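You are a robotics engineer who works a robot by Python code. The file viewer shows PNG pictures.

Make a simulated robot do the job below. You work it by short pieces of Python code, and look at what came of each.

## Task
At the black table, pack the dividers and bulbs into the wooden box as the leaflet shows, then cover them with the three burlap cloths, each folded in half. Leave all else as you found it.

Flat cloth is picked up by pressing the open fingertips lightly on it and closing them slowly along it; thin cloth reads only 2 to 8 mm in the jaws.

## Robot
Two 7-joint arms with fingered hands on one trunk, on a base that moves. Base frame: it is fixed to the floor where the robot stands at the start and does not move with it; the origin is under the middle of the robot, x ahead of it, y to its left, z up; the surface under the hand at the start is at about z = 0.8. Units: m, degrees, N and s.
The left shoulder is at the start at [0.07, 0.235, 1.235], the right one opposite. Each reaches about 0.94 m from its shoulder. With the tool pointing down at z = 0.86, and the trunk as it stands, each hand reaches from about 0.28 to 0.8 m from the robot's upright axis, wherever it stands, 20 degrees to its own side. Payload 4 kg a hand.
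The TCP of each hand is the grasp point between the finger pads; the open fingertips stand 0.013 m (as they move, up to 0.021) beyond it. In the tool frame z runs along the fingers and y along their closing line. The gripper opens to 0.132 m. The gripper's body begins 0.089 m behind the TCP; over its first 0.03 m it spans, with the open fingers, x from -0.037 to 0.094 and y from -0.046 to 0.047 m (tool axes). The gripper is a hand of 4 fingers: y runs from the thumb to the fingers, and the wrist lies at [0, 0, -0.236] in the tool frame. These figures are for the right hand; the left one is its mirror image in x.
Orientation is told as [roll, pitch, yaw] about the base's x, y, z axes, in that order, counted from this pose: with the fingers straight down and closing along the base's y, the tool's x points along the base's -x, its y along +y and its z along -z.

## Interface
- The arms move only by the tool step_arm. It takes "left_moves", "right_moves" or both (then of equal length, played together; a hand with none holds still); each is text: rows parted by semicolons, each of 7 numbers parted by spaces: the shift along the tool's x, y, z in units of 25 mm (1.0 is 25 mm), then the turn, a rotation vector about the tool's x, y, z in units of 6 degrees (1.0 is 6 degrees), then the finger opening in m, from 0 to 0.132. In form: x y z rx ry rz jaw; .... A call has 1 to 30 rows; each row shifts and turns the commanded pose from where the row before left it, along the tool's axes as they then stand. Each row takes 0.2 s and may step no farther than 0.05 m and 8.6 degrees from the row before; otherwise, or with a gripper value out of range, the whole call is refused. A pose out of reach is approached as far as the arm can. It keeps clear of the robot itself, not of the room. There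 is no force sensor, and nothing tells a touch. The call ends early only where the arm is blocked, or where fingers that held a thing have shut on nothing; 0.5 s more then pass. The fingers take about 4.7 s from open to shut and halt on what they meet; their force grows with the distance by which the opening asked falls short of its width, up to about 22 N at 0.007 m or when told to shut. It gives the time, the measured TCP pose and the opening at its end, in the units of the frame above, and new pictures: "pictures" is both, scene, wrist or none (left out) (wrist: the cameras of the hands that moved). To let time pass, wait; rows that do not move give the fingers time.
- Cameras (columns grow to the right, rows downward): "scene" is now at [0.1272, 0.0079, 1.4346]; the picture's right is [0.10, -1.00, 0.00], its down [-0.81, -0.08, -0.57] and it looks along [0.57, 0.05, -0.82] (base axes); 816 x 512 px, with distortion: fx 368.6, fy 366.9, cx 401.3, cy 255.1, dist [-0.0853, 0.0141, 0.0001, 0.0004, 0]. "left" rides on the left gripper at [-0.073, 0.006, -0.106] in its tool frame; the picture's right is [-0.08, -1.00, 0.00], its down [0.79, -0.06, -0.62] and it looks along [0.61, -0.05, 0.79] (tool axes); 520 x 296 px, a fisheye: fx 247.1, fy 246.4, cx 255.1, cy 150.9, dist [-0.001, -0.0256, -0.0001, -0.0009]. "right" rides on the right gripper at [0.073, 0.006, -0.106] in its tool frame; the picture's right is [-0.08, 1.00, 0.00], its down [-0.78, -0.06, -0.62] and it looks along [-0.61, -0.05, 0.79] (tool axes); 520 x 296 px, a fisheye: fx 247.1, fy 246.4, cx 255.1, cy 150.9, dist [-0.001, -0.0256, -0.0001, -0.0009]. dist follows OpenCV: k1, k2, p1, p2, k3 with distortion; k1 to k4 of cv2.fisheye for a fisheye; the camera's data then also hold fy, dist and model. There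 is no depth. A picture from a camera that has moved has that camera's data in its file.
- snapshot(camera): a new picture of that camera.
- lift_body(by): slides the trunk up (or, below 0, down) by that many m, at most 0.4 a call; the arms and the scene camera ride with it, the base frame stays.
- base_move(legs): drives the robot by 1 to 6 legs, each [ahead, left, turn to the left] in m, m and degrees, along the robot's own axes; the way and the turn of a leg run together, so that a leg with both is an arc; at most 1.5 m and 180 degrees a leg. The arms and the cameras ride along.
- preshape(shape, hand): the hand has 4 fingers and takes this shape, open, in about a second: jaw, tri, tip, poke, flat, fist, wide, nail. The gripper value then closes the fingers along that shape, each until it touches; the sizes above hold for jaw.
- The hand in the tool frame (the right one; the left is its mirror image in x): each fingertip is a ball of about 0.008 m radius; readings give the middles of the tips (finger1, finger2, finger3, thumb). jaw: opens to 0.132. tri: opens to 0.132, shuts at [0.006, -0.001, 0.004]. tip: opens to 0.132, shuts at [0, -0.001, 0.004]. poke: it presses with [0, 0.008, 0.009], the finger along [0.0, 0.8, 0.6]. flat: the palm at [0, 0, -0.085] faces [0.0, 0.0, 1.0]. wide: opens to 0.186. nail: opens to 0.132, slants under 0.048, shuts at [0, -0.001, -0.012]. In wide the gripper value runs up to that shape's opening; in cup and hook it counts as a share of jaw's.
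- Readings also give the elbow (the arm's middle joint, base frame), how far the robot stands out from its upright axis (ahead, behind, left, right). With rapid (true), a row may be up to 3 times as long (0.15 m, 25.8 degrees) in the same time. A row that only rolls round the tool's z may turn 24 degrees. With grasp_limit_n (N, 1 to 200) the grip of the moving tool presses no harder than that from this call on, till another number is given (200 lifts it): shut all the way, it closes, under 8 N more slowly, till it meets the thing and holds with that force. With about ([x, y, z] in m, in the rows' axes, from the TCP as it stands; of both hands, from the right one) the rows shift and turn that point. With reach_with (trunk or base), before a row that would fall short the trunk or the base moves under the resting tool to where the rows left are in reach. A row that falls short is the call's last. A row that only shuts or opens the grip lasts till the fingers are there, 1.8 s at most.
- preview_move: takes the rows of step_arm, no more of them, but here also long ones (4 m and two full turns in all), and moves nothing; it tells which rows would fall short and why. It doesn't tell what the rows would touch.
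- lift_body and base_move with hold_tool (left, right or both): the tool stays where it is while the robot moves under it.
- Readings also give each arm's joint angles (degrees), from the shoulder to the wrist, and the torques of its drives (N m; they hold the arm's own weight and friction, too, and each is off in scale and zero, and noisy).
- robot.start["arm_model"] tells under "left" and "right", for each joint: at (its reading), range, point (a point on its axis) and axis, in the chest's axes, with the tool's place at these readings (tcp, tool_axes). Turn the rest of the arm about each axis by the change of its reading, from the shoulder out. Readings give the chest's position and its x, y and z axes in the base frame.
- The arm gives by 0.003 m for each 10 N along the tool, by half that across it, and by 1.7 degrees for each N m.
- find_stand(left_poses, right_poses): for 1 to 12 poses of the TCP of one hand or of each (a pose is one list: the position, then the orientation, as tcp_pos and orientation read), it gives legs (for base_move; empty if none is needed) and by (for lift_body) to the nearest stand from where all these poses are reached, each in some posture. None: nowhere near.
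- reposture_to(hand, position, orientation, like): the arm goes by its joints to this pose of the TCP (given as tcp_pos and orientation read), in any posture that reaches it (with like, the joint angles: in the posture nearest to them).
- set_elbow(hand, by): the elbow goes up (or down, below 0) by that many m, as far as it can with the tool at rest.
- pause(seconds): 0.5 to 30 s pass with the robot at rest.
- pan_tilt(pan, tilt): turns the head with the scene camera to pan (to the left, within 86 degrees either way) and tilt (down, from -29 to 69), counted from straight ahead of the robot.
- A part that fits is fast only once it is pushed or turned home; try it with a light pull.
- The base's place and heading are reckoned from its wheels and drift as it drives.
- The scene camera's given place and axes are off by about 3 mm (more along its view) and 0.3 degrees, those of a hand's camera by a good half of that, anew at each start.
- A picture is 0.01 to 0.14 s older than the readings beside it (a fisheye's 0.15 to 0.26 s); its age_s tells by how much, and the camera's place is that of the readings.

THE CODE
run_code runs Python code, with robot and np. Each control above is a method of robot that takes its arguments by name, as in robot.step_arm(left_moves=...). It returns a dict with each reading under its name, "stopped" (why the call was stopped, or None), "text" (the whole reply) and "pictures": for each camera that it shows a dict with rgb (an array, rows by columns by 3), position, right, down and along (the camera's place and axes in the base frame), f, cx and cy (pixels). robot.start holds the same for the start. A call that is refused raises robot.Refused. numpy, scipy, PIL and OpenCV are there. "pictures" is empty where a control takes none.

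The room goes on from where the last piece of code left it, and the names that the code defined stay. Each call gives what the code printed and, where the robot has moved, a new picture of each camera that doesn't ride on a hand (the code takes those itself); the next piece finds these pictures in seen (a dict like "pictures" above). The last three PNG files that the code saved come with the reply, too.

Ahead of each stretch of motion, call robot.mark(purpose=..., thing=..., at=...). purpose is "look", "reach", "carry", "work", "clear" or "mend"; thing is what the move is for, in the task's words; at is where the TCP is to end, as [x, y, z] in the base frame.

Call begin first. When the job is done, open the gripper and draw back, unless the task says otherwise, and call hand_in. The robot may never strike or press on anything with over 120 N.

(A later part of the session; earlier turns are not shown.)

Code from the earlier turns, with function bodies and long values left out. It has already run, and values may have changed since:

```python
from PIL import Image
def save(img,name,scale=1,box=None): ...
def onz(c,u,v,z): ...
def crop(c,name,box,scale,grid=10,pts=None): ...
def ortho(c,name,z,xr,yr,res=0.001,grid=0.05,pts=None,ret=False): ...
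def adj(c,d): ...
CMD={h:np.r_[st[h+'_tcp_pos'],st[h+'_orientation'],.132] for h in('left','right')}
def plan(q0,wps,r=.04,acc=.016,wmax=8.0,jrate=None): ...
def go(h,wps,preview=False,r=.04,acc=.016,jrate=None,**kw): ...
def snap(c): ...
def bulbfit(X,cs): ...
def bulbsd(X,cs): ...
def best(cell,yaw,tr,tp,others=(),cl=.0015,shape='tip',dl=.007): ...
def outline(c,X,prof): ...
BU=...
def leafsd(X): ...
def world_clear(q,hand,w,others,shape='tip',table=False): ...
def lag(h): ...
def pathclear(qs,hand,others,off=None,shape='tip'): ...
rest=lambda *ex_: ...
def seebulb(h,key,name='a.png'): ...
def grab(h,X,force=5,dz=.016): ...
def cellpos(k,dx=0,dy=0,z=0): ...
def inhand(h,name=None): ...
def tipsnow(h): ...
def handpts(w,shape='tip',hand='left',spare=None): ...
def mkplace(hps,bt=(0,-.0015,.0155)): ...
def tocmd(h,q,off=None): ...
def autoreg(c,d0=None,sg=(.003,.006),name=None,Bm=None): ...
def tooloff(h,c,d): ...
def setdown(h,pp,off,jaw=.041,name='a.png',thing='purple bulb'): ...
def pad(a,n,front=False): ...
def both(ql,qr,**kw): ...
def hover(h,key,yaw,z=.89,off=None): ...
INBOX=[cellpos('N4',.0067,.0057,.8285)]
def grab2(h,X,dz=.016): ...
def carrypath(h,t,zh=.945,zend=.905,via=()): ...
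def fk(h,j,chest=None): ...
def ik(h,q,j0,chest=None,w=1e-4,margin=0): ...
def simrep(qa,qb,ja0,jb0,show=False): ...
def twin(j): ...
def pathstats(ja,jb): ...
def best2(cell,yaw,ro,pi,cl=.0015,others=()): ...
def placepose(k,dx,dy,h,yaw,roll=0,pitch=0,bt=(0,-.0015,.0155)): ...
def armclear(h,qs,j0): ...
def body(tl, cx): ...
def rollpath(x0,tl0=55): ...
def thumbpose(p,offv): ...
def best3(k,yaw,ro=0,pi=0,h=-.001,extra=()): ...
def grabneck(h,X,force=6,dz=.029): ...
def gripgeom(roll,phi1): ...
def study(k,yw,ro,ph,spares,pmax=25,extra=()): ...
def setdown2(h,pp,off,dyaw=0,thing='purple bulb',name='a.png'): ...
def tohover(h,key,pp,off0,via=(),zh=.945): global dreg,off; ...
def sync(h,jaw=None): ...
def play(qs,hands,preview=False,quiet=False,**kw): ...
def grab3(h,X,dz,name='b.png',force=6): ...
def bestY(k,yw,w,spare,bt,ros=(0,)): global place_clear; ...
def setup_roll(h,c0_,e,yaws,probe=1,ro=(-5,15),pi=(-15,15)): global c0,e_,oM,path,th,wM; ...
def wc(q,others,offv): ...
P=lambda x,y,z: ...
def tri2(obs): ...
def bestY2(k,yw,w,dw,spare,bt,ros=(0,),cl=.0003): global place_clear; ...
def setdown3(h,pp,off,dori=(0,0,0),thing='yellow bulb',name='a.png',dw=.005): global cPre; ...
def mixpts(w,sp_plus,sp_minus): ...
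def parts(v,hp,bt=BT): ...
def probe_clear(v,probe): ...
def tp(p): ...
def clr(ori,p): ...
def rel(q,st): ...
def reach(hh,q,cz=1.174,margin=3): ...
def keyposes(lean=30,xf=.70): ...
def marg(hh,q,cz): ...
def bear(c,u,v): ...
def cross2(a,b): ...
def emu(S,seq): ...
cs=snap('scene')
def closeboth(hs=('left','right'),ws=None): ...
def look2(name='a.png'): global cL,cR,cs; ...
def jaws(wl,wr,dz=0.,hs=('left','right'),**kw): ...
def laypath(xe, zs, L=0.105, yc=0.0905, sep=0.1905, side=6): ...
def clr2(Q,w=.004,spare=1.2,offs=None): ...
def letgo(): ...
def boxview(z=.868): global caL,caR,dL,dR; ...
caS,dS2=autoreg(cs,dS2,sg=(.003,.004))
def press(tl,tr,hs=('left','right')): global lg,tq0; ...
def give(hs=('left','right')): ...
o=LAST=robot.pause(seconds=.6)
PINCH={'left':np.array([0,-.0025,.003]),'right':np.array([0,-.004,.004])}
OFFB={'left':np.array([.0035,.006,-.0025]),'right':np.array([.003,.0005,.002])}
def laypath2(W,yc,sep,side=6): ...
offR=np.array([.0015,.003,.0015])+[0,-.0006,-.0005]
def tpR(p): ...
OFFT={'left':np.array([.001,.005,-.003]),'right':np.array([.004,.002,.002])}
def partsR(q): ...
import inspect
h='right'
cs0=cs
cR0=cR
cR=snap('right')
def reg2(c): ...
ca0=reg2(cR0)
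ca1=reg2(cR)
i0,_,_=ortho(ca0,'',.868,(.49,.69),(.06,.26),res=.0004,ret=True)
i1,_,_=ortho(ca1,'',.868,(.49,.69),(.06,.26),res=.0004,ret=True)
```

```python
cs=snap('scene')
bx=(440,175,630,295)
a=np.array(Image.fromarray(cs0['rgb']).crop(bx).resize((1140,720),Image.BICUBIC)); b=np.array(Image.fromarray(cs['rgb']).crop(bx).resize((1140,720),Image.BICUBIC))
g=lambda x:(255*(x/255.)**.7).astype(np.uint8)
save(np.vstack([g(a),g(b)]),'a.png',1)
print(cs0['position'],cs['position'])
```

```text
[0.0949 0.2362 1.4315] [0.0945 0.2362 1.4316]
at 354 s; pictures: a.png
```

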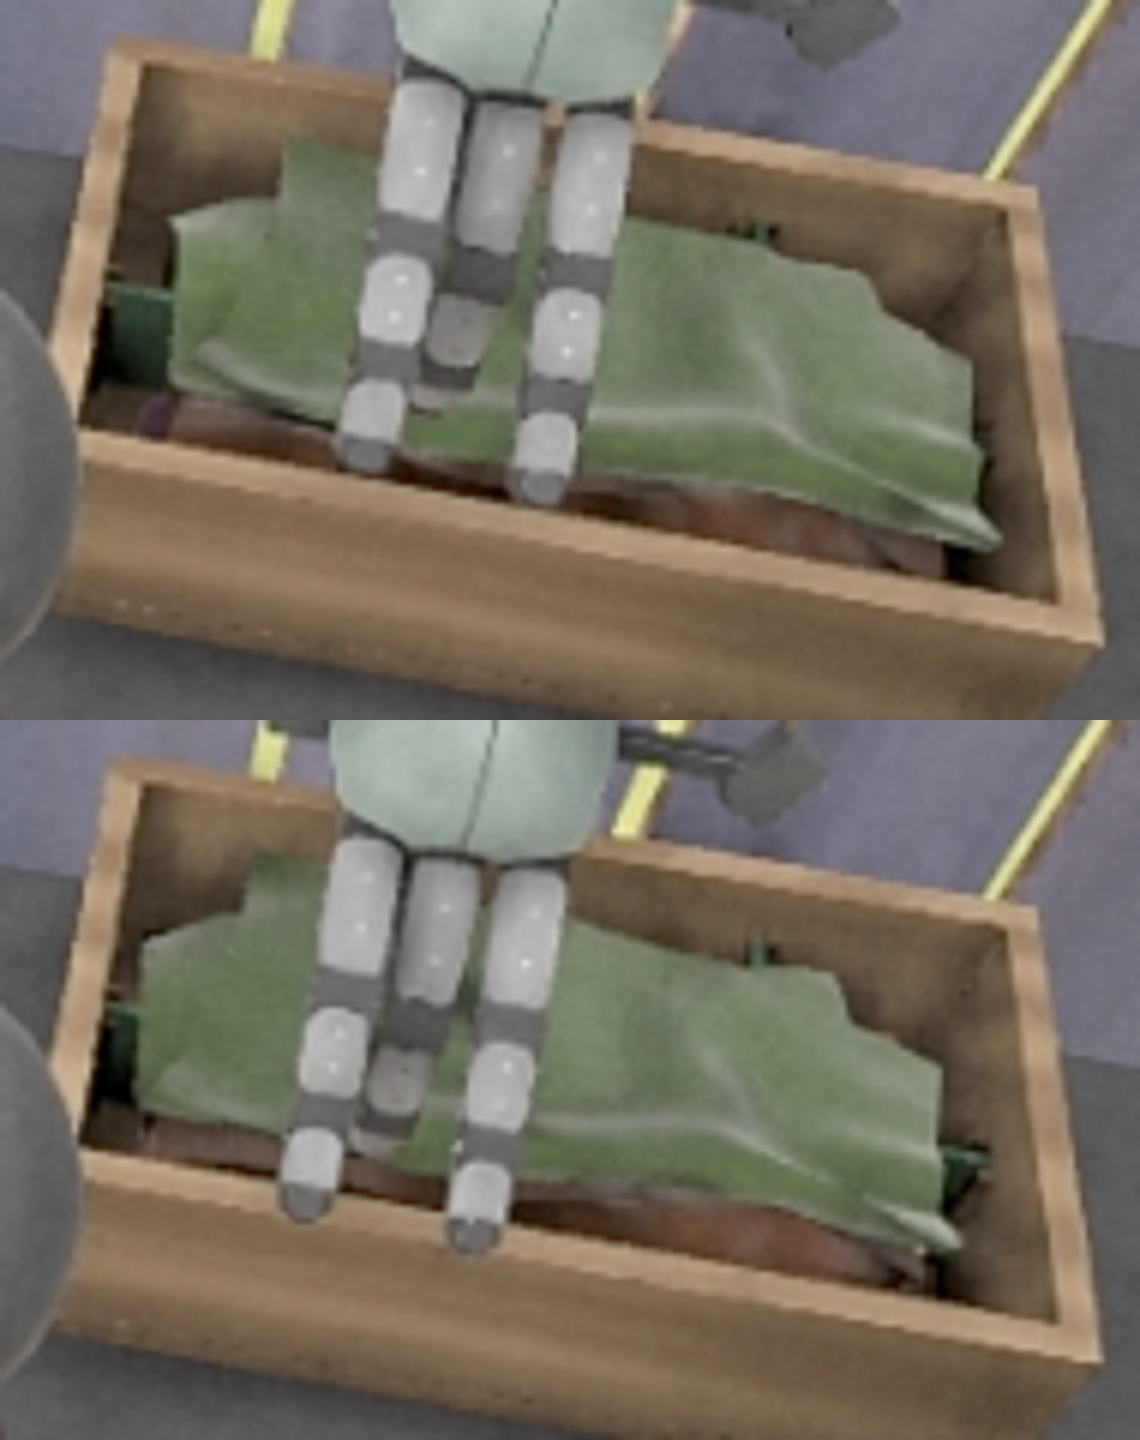

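```python
cR1=cR; cs1=cs
def cmp(c0,c1,name='a.png'):
    bx=(440,175,630,295); g=lambda c:(255*(np.array(Image.fromarray(c['rgb']).crop(bx).resize((1140,720),Image.BICUBIC))/255.)**.7).astype(np.uint8)
    save(np.vstack([g(c0),g(c1)]),name,1)
def cmpR(c0,c1,name='b.png',yr=(.06,.26)):
    i0,_,_=ortho(reg2(c0),'',.868,(.49,.69),yr,res=.0004,ret=True); i1,_,_=ortho(reg2(c1),'',.868,(.49,.69),yr,res=.0004,ret=True); save(np.hstack([i0,i1]),name,1.5)
W=[[.5895,.1545,.8772],[.570,.161,.8772]]
print([partsR(tpR(p)) for p in W])
robot.mark(purpose='mend',thing='green burlap cloth (square the top layer)',at=tpR(W[-1])[:3].tolist())
o=go(h,[(tpR(W[0]),.003,.001),(tpR(W[1]),.005)],acc=.004,quiet=True); give(('right',))
cR=snap('right'); cs=snap('scene'); cmp(cs1,cs); cmpR(cR1,cR)
```

```text
[[10, 5, 53, 53, 93], [4, 5, 62, 62, 96]]
right [0.5361, 0.158, 0.8926, 20.7, -0.4, 89.8, 0.0561] cmd [ 0.8927 21.      0.    ] give [-0.0002 -0.0004  0.0001] [ 0.3  0.4  1.3  1.4  0.  -0.1 -0.1] [[-0.0005, 0.0366, 0.0046], [0.0, -0.0377, 0.0037]]
reg [ 0.0001  0.0031  0.001   0.0046 -0.0102 -0.0057] [('iF', 24, -0.2), ('iL', 51, 0.0), ('iN', 21, 0.1), ('oF', 24, 0.2), ('oL', 51, -0.0), ('oN', 21, -0.1)]
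reg [ 0.0011  0.0033  0.0014  0.0031 -0.0068 -0.0047] [('iF', 24, -0.1), ('iL', 27, 0.0), ('iN', 21, 0.1), ('oF', 24, 0.2), ('oL', 27, -0.1), ('oN', 21, -0.1)]
at 357 s; pictures: scene, a.png, b.png
```

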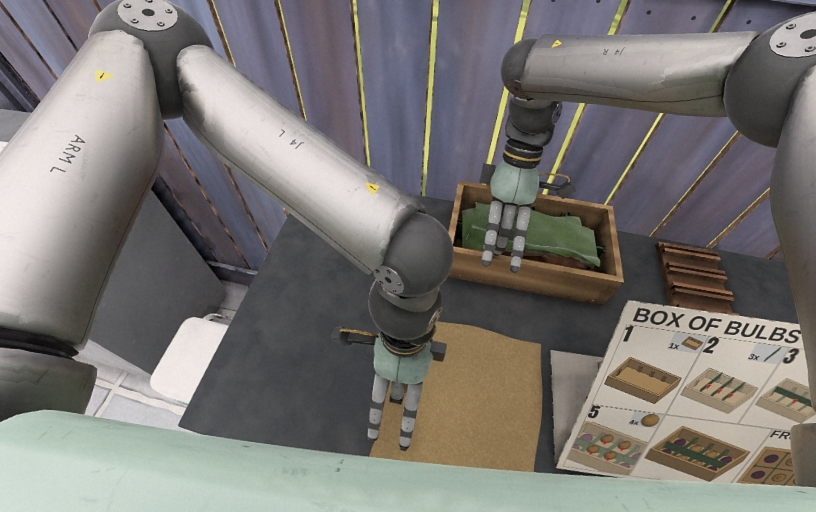

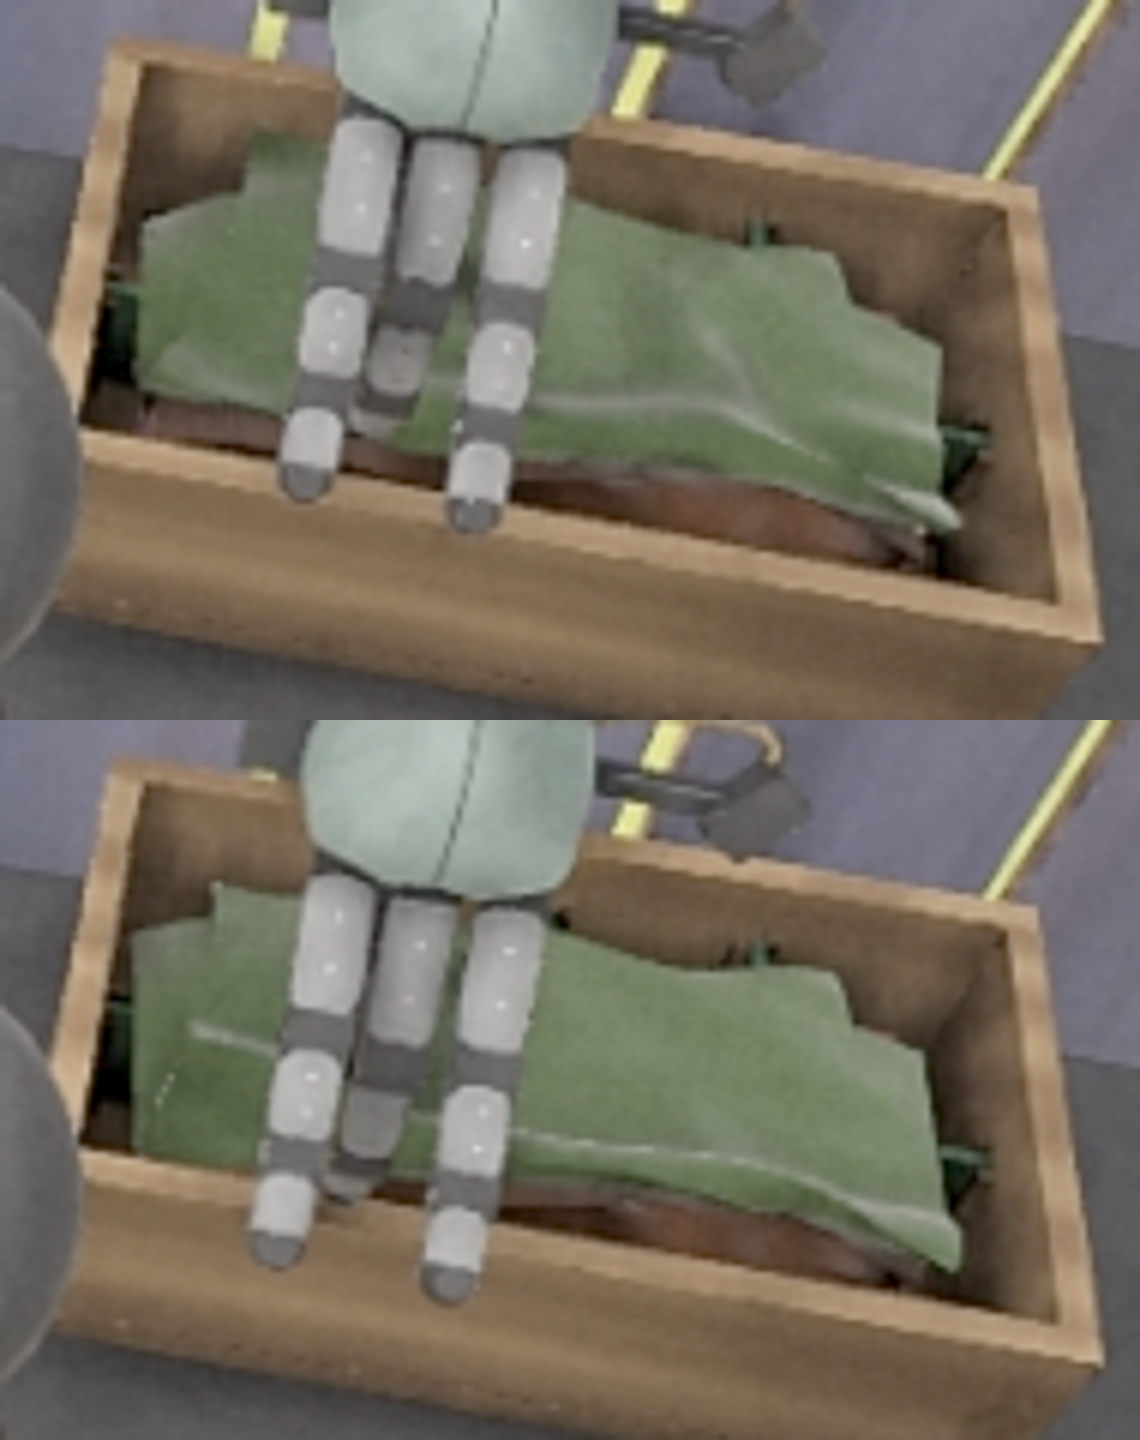

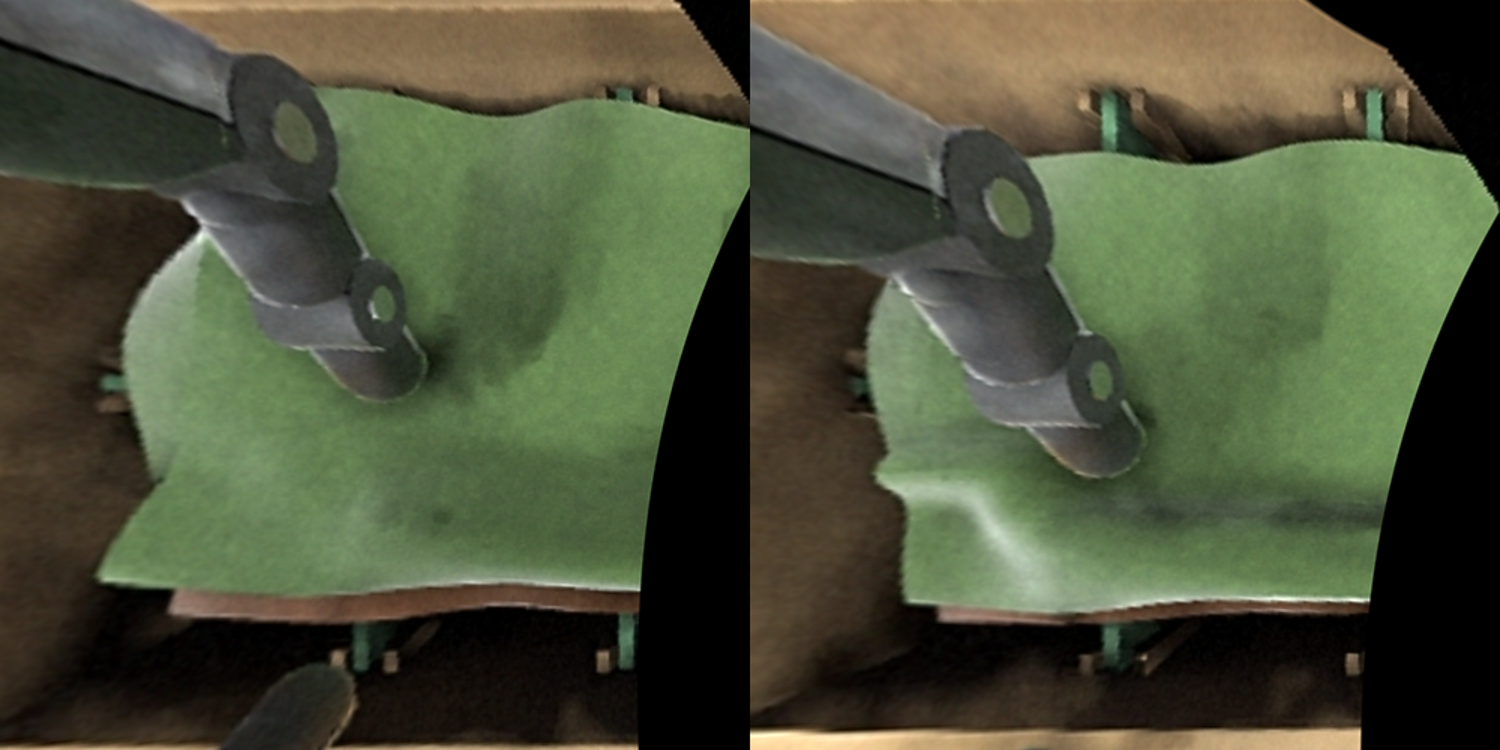

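```python
def sc(u,v,z=.868,c=None): return onz(adj(c or cs,dS2),440+u/6-.5,175+v/6-.5,z)[:2].round(4)
print('before',[sc(*p,c=cs1) for p in[(250,135),(142,220),(941,348),(832,252)]])
print('now',[sc(*p) for p in[(215,163),(133,213),(923,331),(836,250)]])
print('crease ends',sc(133,435),sc(960,550))
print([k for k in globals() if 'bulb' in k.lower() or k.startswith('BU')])
```

```text
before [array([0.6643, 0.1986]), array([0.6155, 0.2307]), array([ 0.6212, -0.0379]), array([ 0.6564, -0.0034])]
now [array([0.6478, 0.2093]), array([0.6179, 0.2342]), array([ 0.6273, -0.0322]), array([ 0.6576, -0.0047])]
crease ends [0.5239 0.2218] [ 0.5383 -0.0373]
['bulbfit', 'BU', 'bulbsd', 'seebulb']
at 357 s; pictures: none, as the robot has not moved
```

```python
cR2=cR; cs2=cs
W=[[.562,.166,.8778],[.552,.171,.8778]]
print([partsR(tpR(p)) for p in W])
robot.mark(purpose='mend',thing='green burlap cloth (square the top layer)',at=tpR(W[-1])[:3].tolist())
o=go(h,[(tpR(W[0]),.005,.003),(tpR(W[1]),.005)],acc=.004,quiet=True); give(('right',))
cR=snap('right'); cs=snap('scene'); cmp(cs2,cs); cmpR(cR2,cR)
```

```text
[[5, 5, 66, 66, 92], [10, 5, 70, 70, 88]]
right [0.5184, 0.1679, 0.8923, 20.6, -0.4, 89.8, 0.0559] cmd [ 0.8933 21.      0.    ] give [ 0.0001 -0.0005 -0.0008] [-0.4  0.2  1.9  1.7  0.2 -0.1  0.1] [[-0.0005, 0.0366, 0.0046], [0.0, -0.0377, 0.0037]]
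reg [ 0.0011  0.0033  0.0014  0.0031 -0.0068 -0.0047] [('iF', 24, -0.1), ('iL', 27, 0.0), ('iN', 21, 0.1), ('oF', 24, 0.2), ('oL', 27, -0.1), ('oN', 21, -0.1)]
reg [ 0.0017  0.0028  0.002   0.0036 -0.0096 -0.0054] [('iF', 18, -0.2), ('iL', 42, -0.0), ('iN', 27, 0.2), ('oF', 18, 0.1), ('oL', 42, 0.0), ('oN', 27, -0.2)]
at 358 s; pictures: scene, a.png, b.png
```

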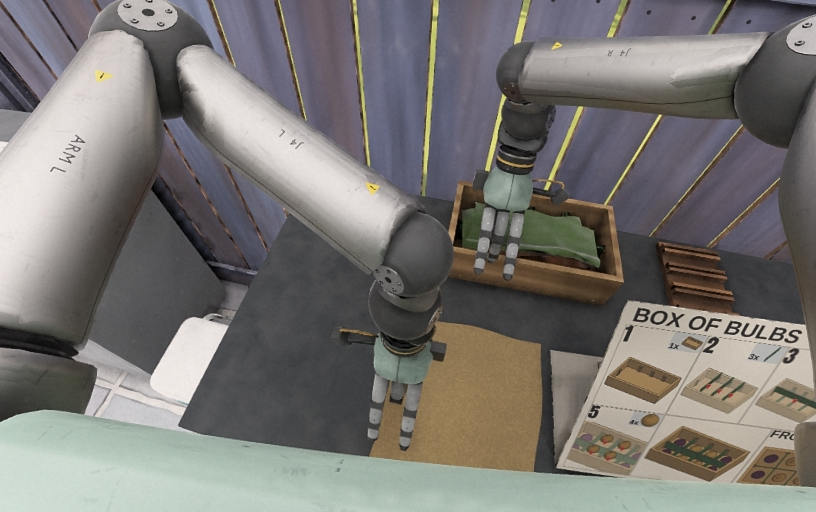

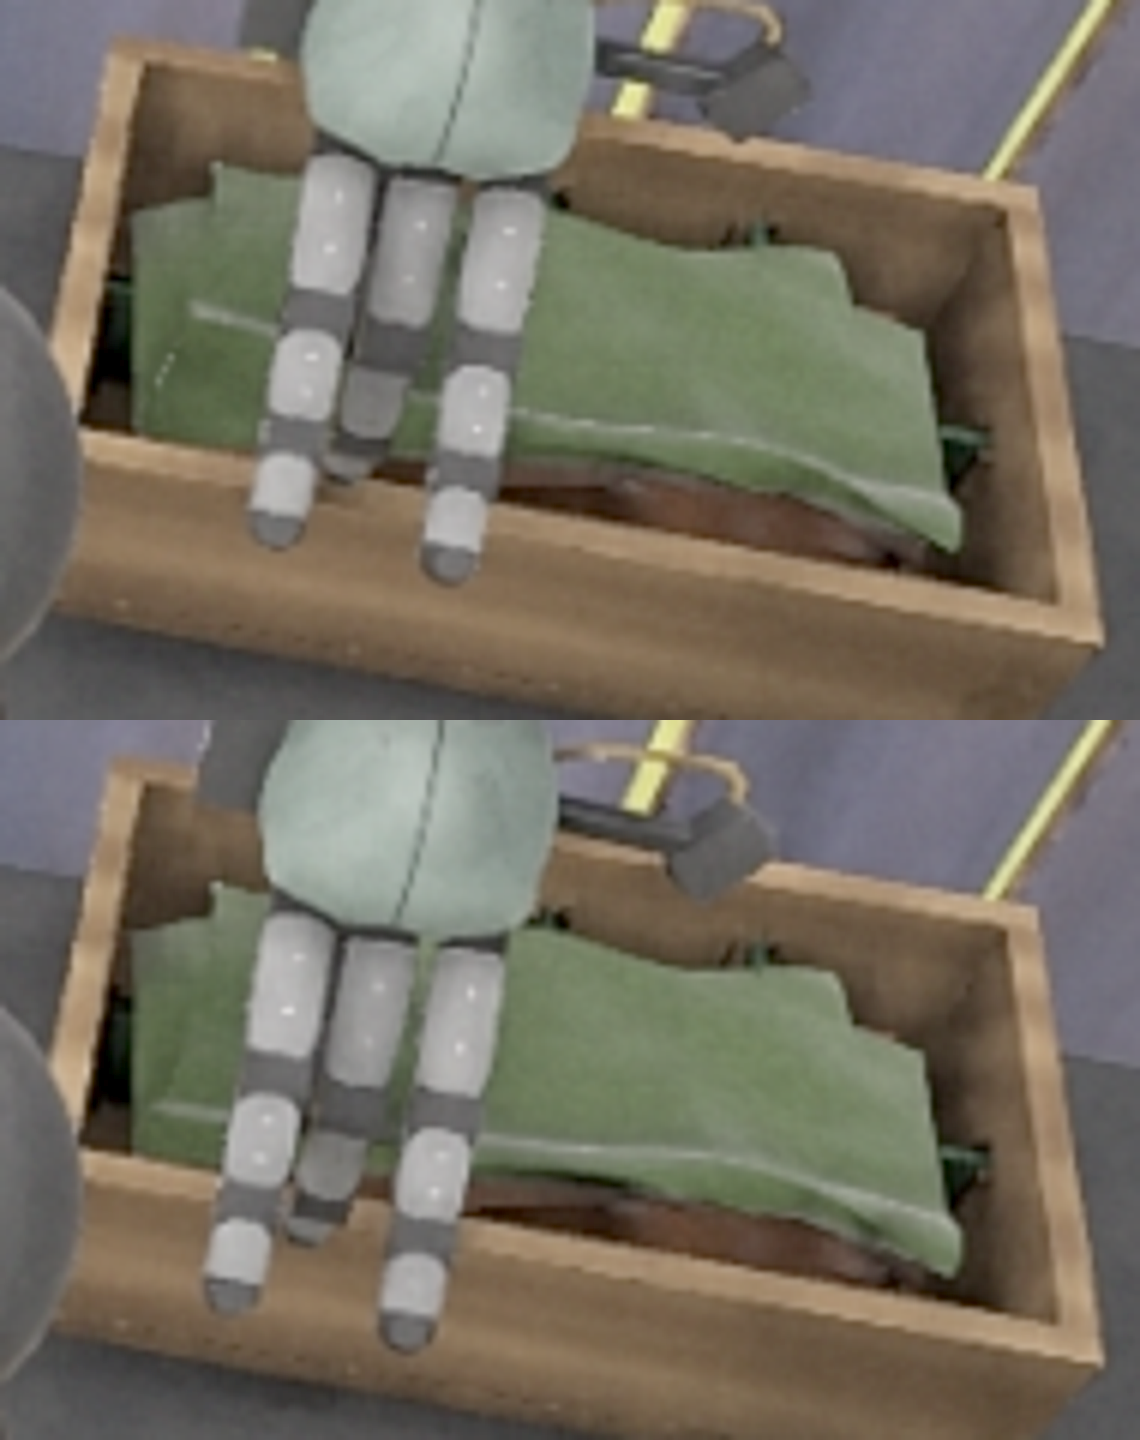

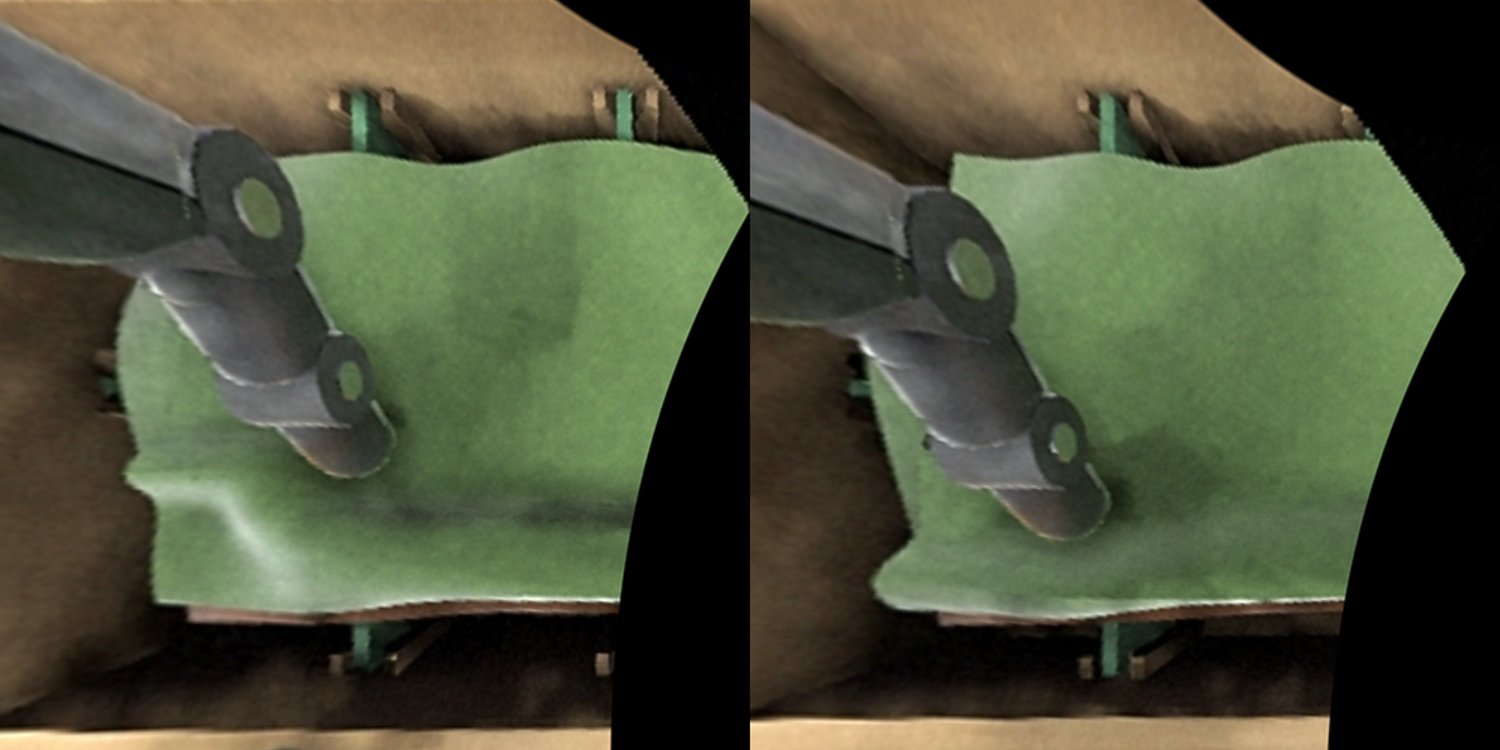

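```python
cR3=cR; cs3=cs
W=[[.556,.165,.894],[.596,.020,.893],[.599,.011,.8757],[.610,.019,.8760],[.619,.028,.8750]]
Q=plan(CMD[h],[(tpR(W[0]),.012,.012),(tpR(W[1]),.03,.012),(tpR(W[2]),.005,.001),(tpR(W[3]),.004,.003),(tpR(W[4]),.004)],acc=.008)
print(len(Q),np.array([partsR(q) for q in Q]).min(0))
robot.mark(purpose='mend',thing='green burlap cloth (square the top layer)',at=tpR(W[-1])[:3].tolist())
o=play(Q,[h],quiet=True); print(o['stopped']); give(('right',))
cR=snap('right'); cs=snap('scene'); cmp(cs3,cs); save(cR['rgb'],'b.png',2)
```

```text
18 [12  3 42 42 79]
None
right [0.5849, 0.0243, 0.8896, 20.6, -0.1, 89.8, 0.0556] cmd [ 0.8905 21.      0.    ] give [-0.0004 -0.0011 -0.0007] [-0.6 -1.5 -1.5 -0.3  0.  -0.1 -0.1] [[-0.0005, 0.0366, 0.0046], [0.0, -0.0377, 0.0037]]
at 362 s; pictures: scene, a.png, b.png
```

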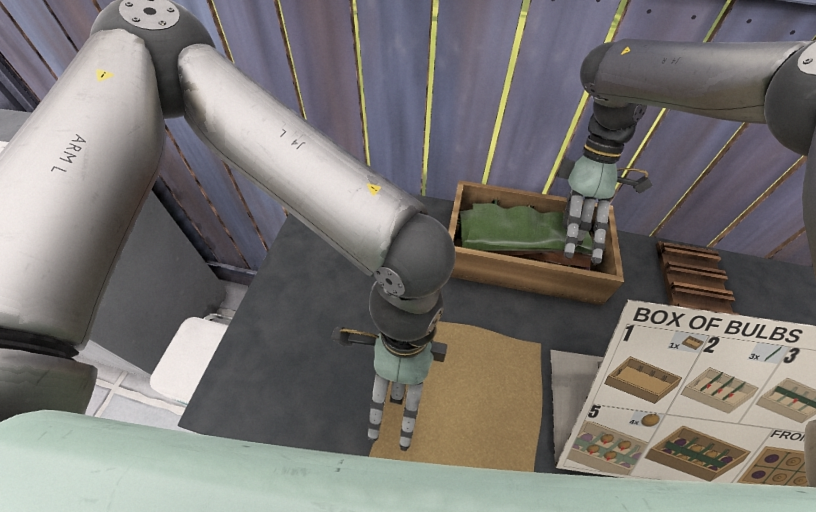

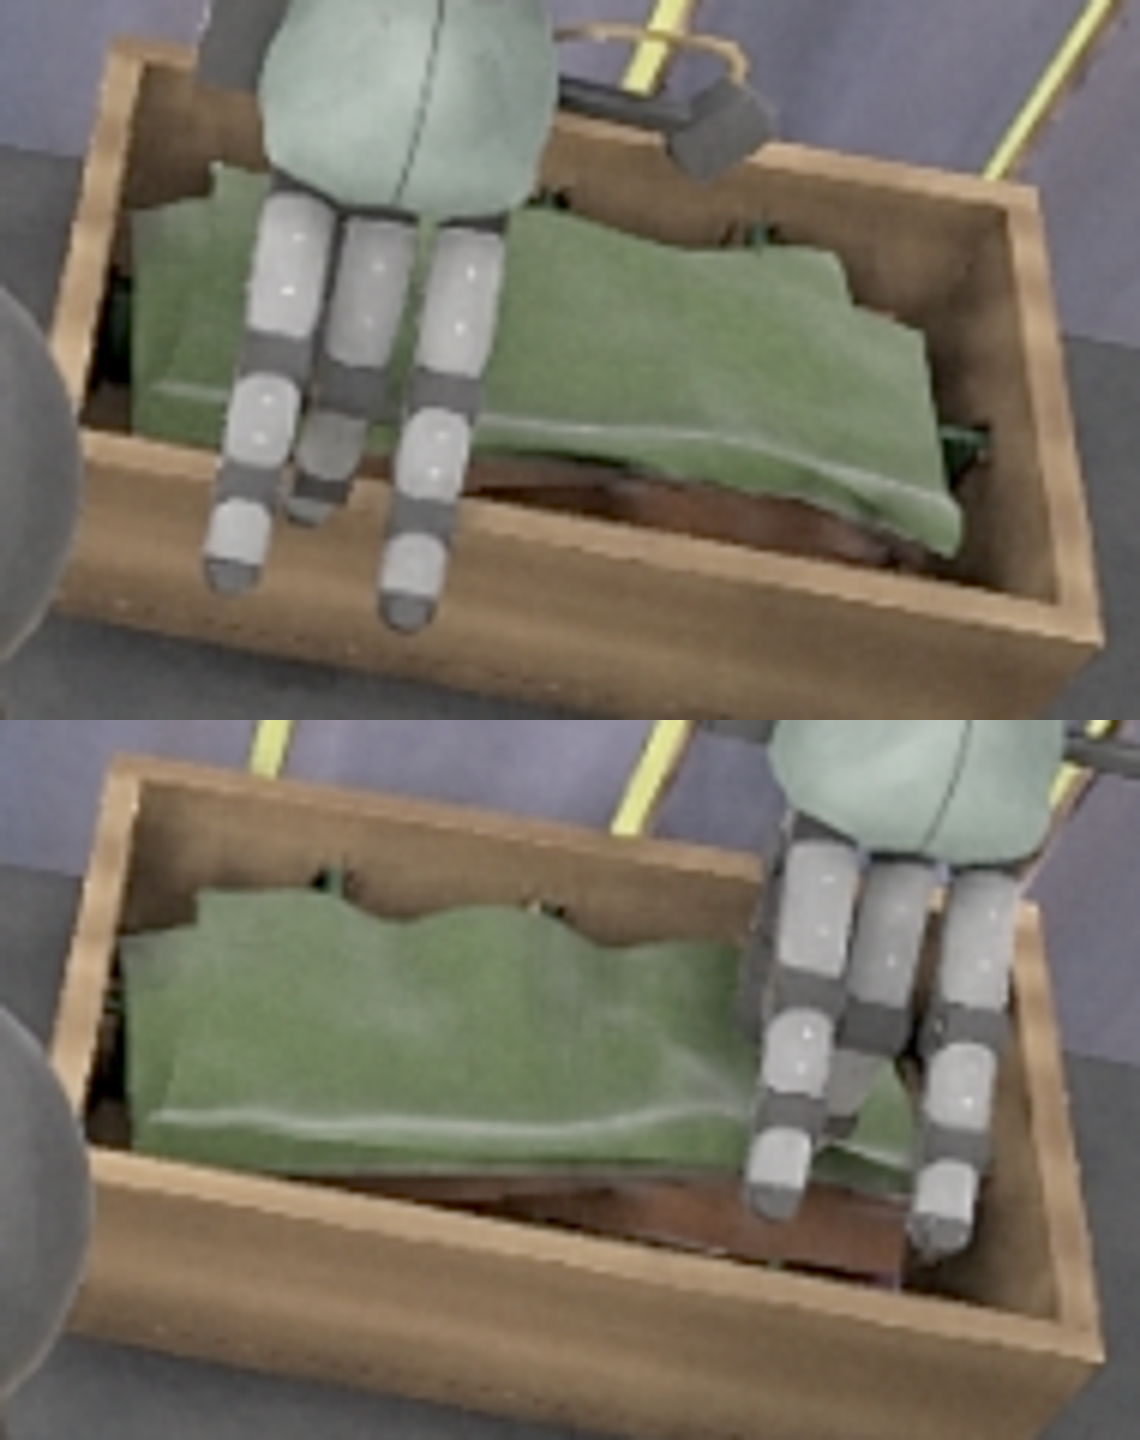

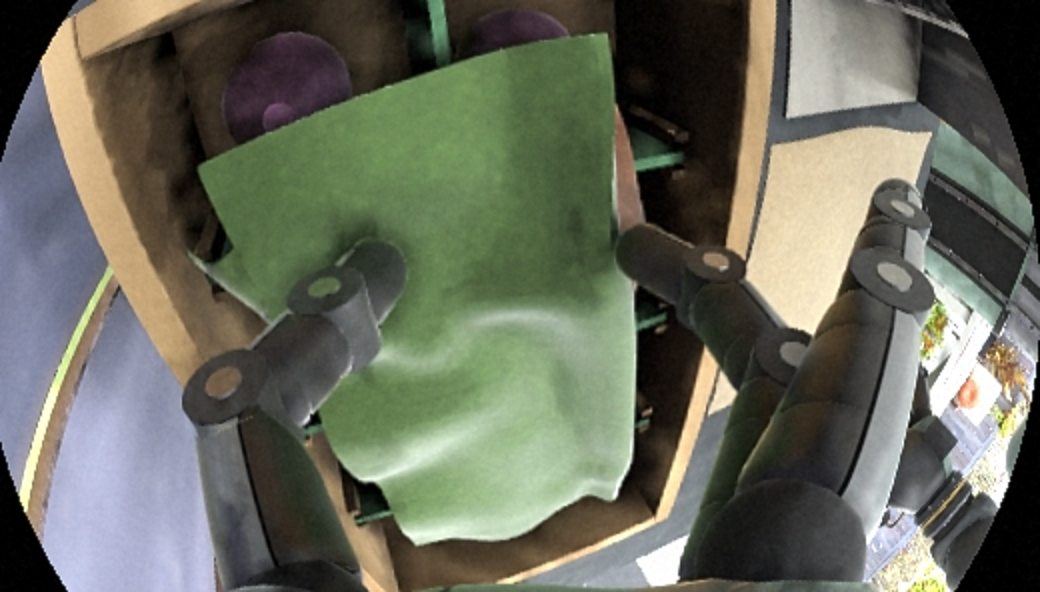

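```python
ca=reg2(cR)
ortho(ca,'a.png',.868,(.48,.70),(-.08,.27),res=.00028,pts=INBOX)
print(BU)
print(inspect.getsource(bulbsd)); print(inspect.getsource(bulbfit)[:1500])
crop(cR,'b.png',(70,0,370,290),4)
```

```text
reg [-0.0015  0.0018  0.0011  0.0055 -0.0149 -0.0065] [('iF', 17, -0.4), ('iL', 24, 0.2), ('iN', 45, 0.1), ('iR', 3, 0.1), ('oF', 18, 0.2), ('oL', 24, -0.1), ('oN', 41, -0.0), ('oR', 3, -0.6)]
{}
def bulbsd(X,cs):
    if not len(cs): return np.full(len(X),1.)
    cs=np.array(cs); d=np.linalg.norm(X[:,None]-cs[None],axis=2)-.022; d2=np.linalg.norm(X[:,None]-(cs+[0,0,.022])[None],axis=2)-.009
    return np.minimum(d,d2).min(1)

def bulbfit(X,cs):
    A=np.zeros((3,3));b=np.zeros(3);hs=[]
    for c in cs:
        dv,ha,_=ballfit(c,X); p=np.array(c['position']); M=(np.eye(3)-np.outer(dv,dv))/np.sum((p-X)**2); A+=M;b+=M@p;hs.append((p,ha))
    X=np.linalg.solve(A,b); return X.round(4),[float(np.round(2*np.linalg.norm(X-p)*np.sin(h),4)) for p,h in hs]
at 362 s; pictures: a.png, b.png
```

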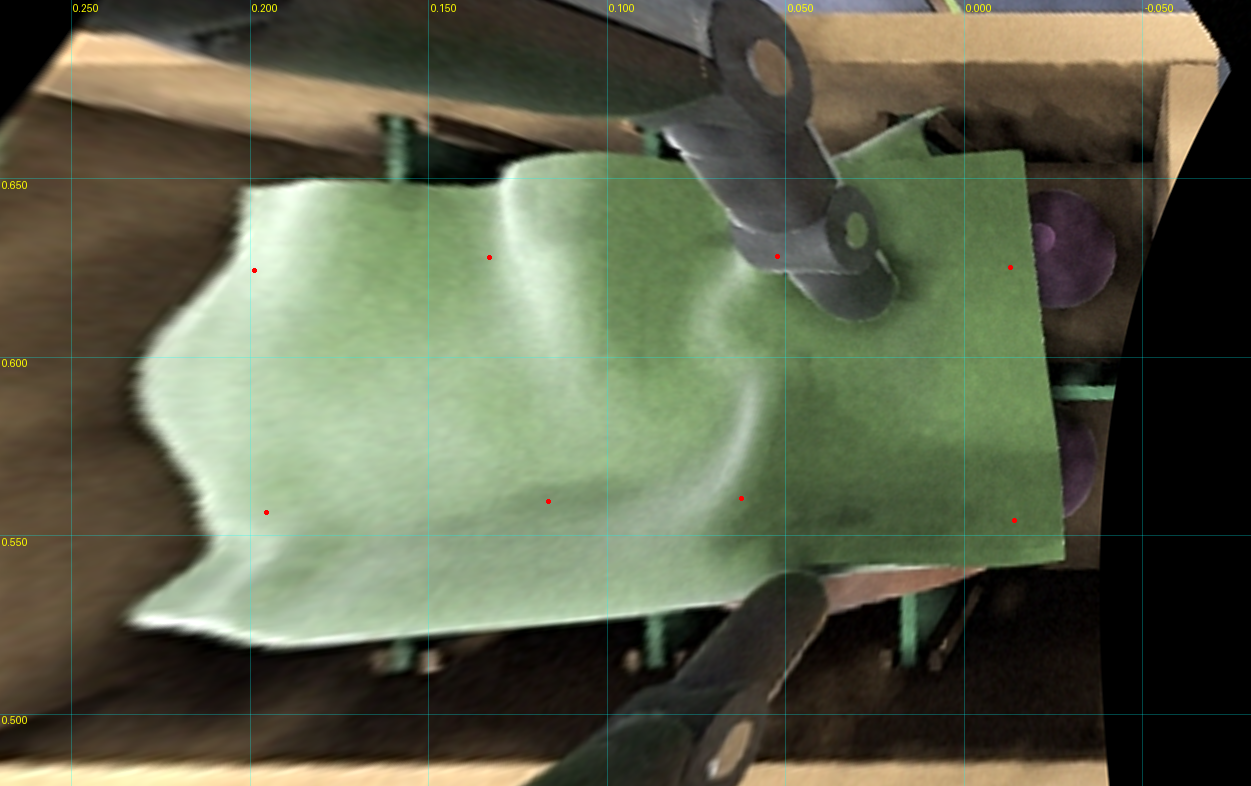

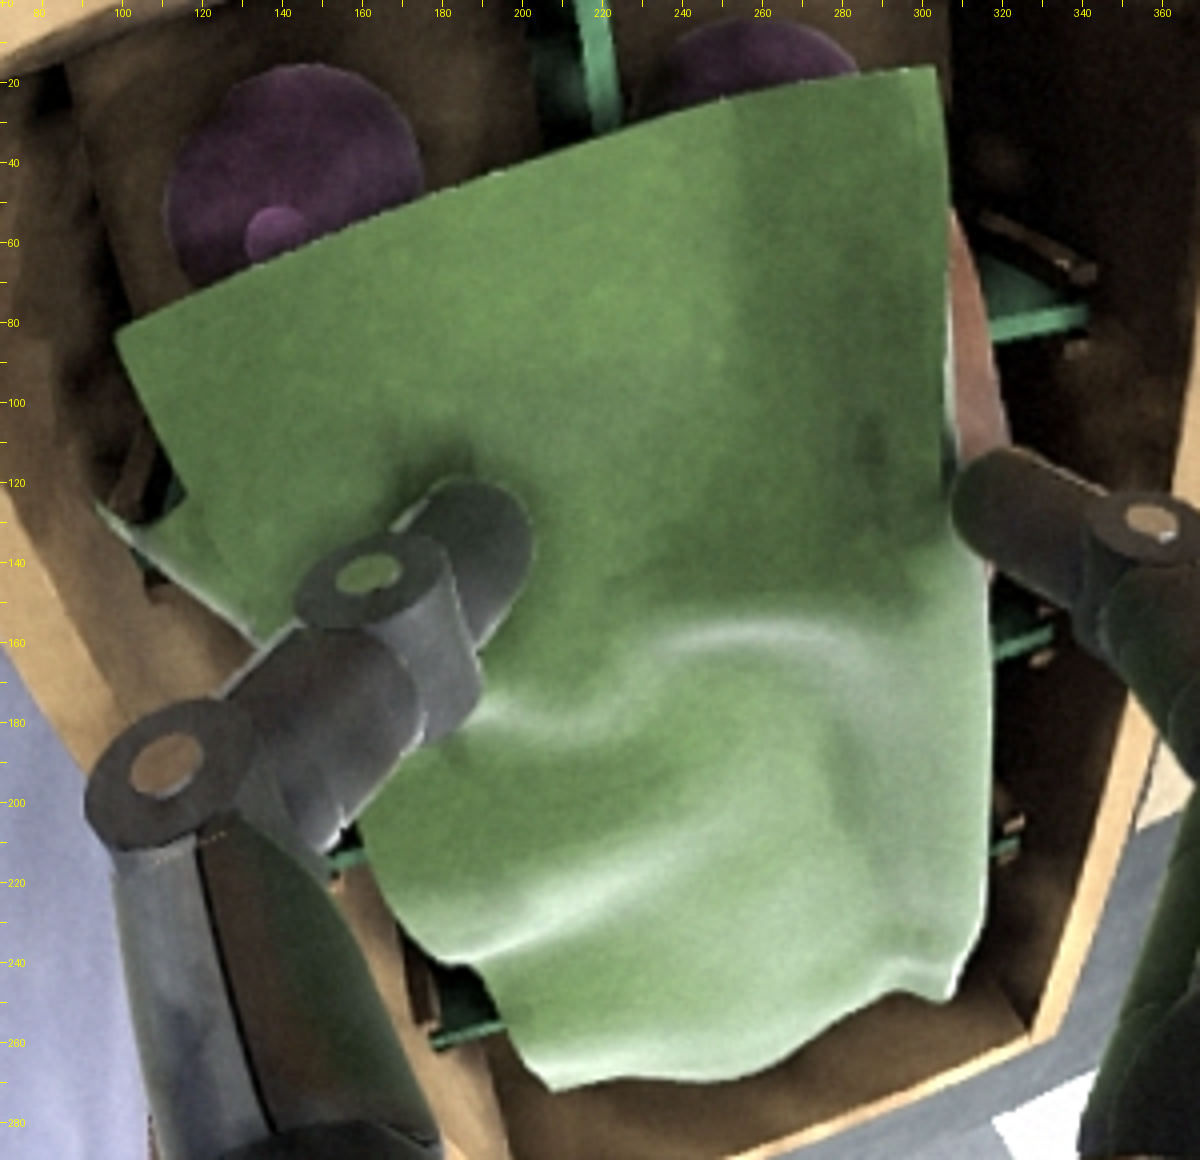

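```python
cR4=cR; cs4=cs
W=[[.614,.026,.886],[.590,.014,.885],[.5900,.012,.8735],[.5900,-.003,.8735]]
Q=plan(CMD[h],[(tpR(W[0]),.008,.006),(tpR(W[1]),.012,.006),(tpR(W[2]),.005,.001),(tpR(W[3]),.004)],acc=.006)
print(len(Q),np.array([partsR(q) for q in Q]).min(0))
robot.mark(purpose='mend',thing='folded burlap cloths (centre them over the bulbs)',at=tpR(W[-1])[:3].tolist())
o=play(Q,[h],quiet=True); print(o['stopped']); give(('right',))
cR=snap('right'); cs=snap('scene'); cmp(cs4,cs); save(cR['rgb'],'b.png',2)
ca=reg2(cR); ortho(ca,'c.png',.868,(.48,.70),(-.08,.27),res=.00028,pts=INBOX)
```

```text
11 [ 7  1 44 44 82]
None
right [0.556, -0.0067, 0.8886, 20.5, -0.2, 89.8, 0.0554] cmd [ 0.889 21.     0.   ] give [-0.0003 -0.0011 -0.0002] [-2.7 -2.2 -0.4  0.8 -0.1 -0.3 -0.1] [[-0.0005, 0.0366, 0.0046], [0.0002, -0.0367, 0.0029]]
reg [-0.0003  0.0017  0.0011  0.0047 -0.0094 -0.0066] [('iF', 21, -0.3), ('iL', 6, 0.1), ('iN', 57, 0.0), ('iR', 69, 0.2), ('oF', 21, 0.1), ('oL', 6, -0.1), ('oN', 56, -0.0), ('oR', 68, -0.3)]
at 365 s; pictures: scene, a.png, b.png, c.png
```

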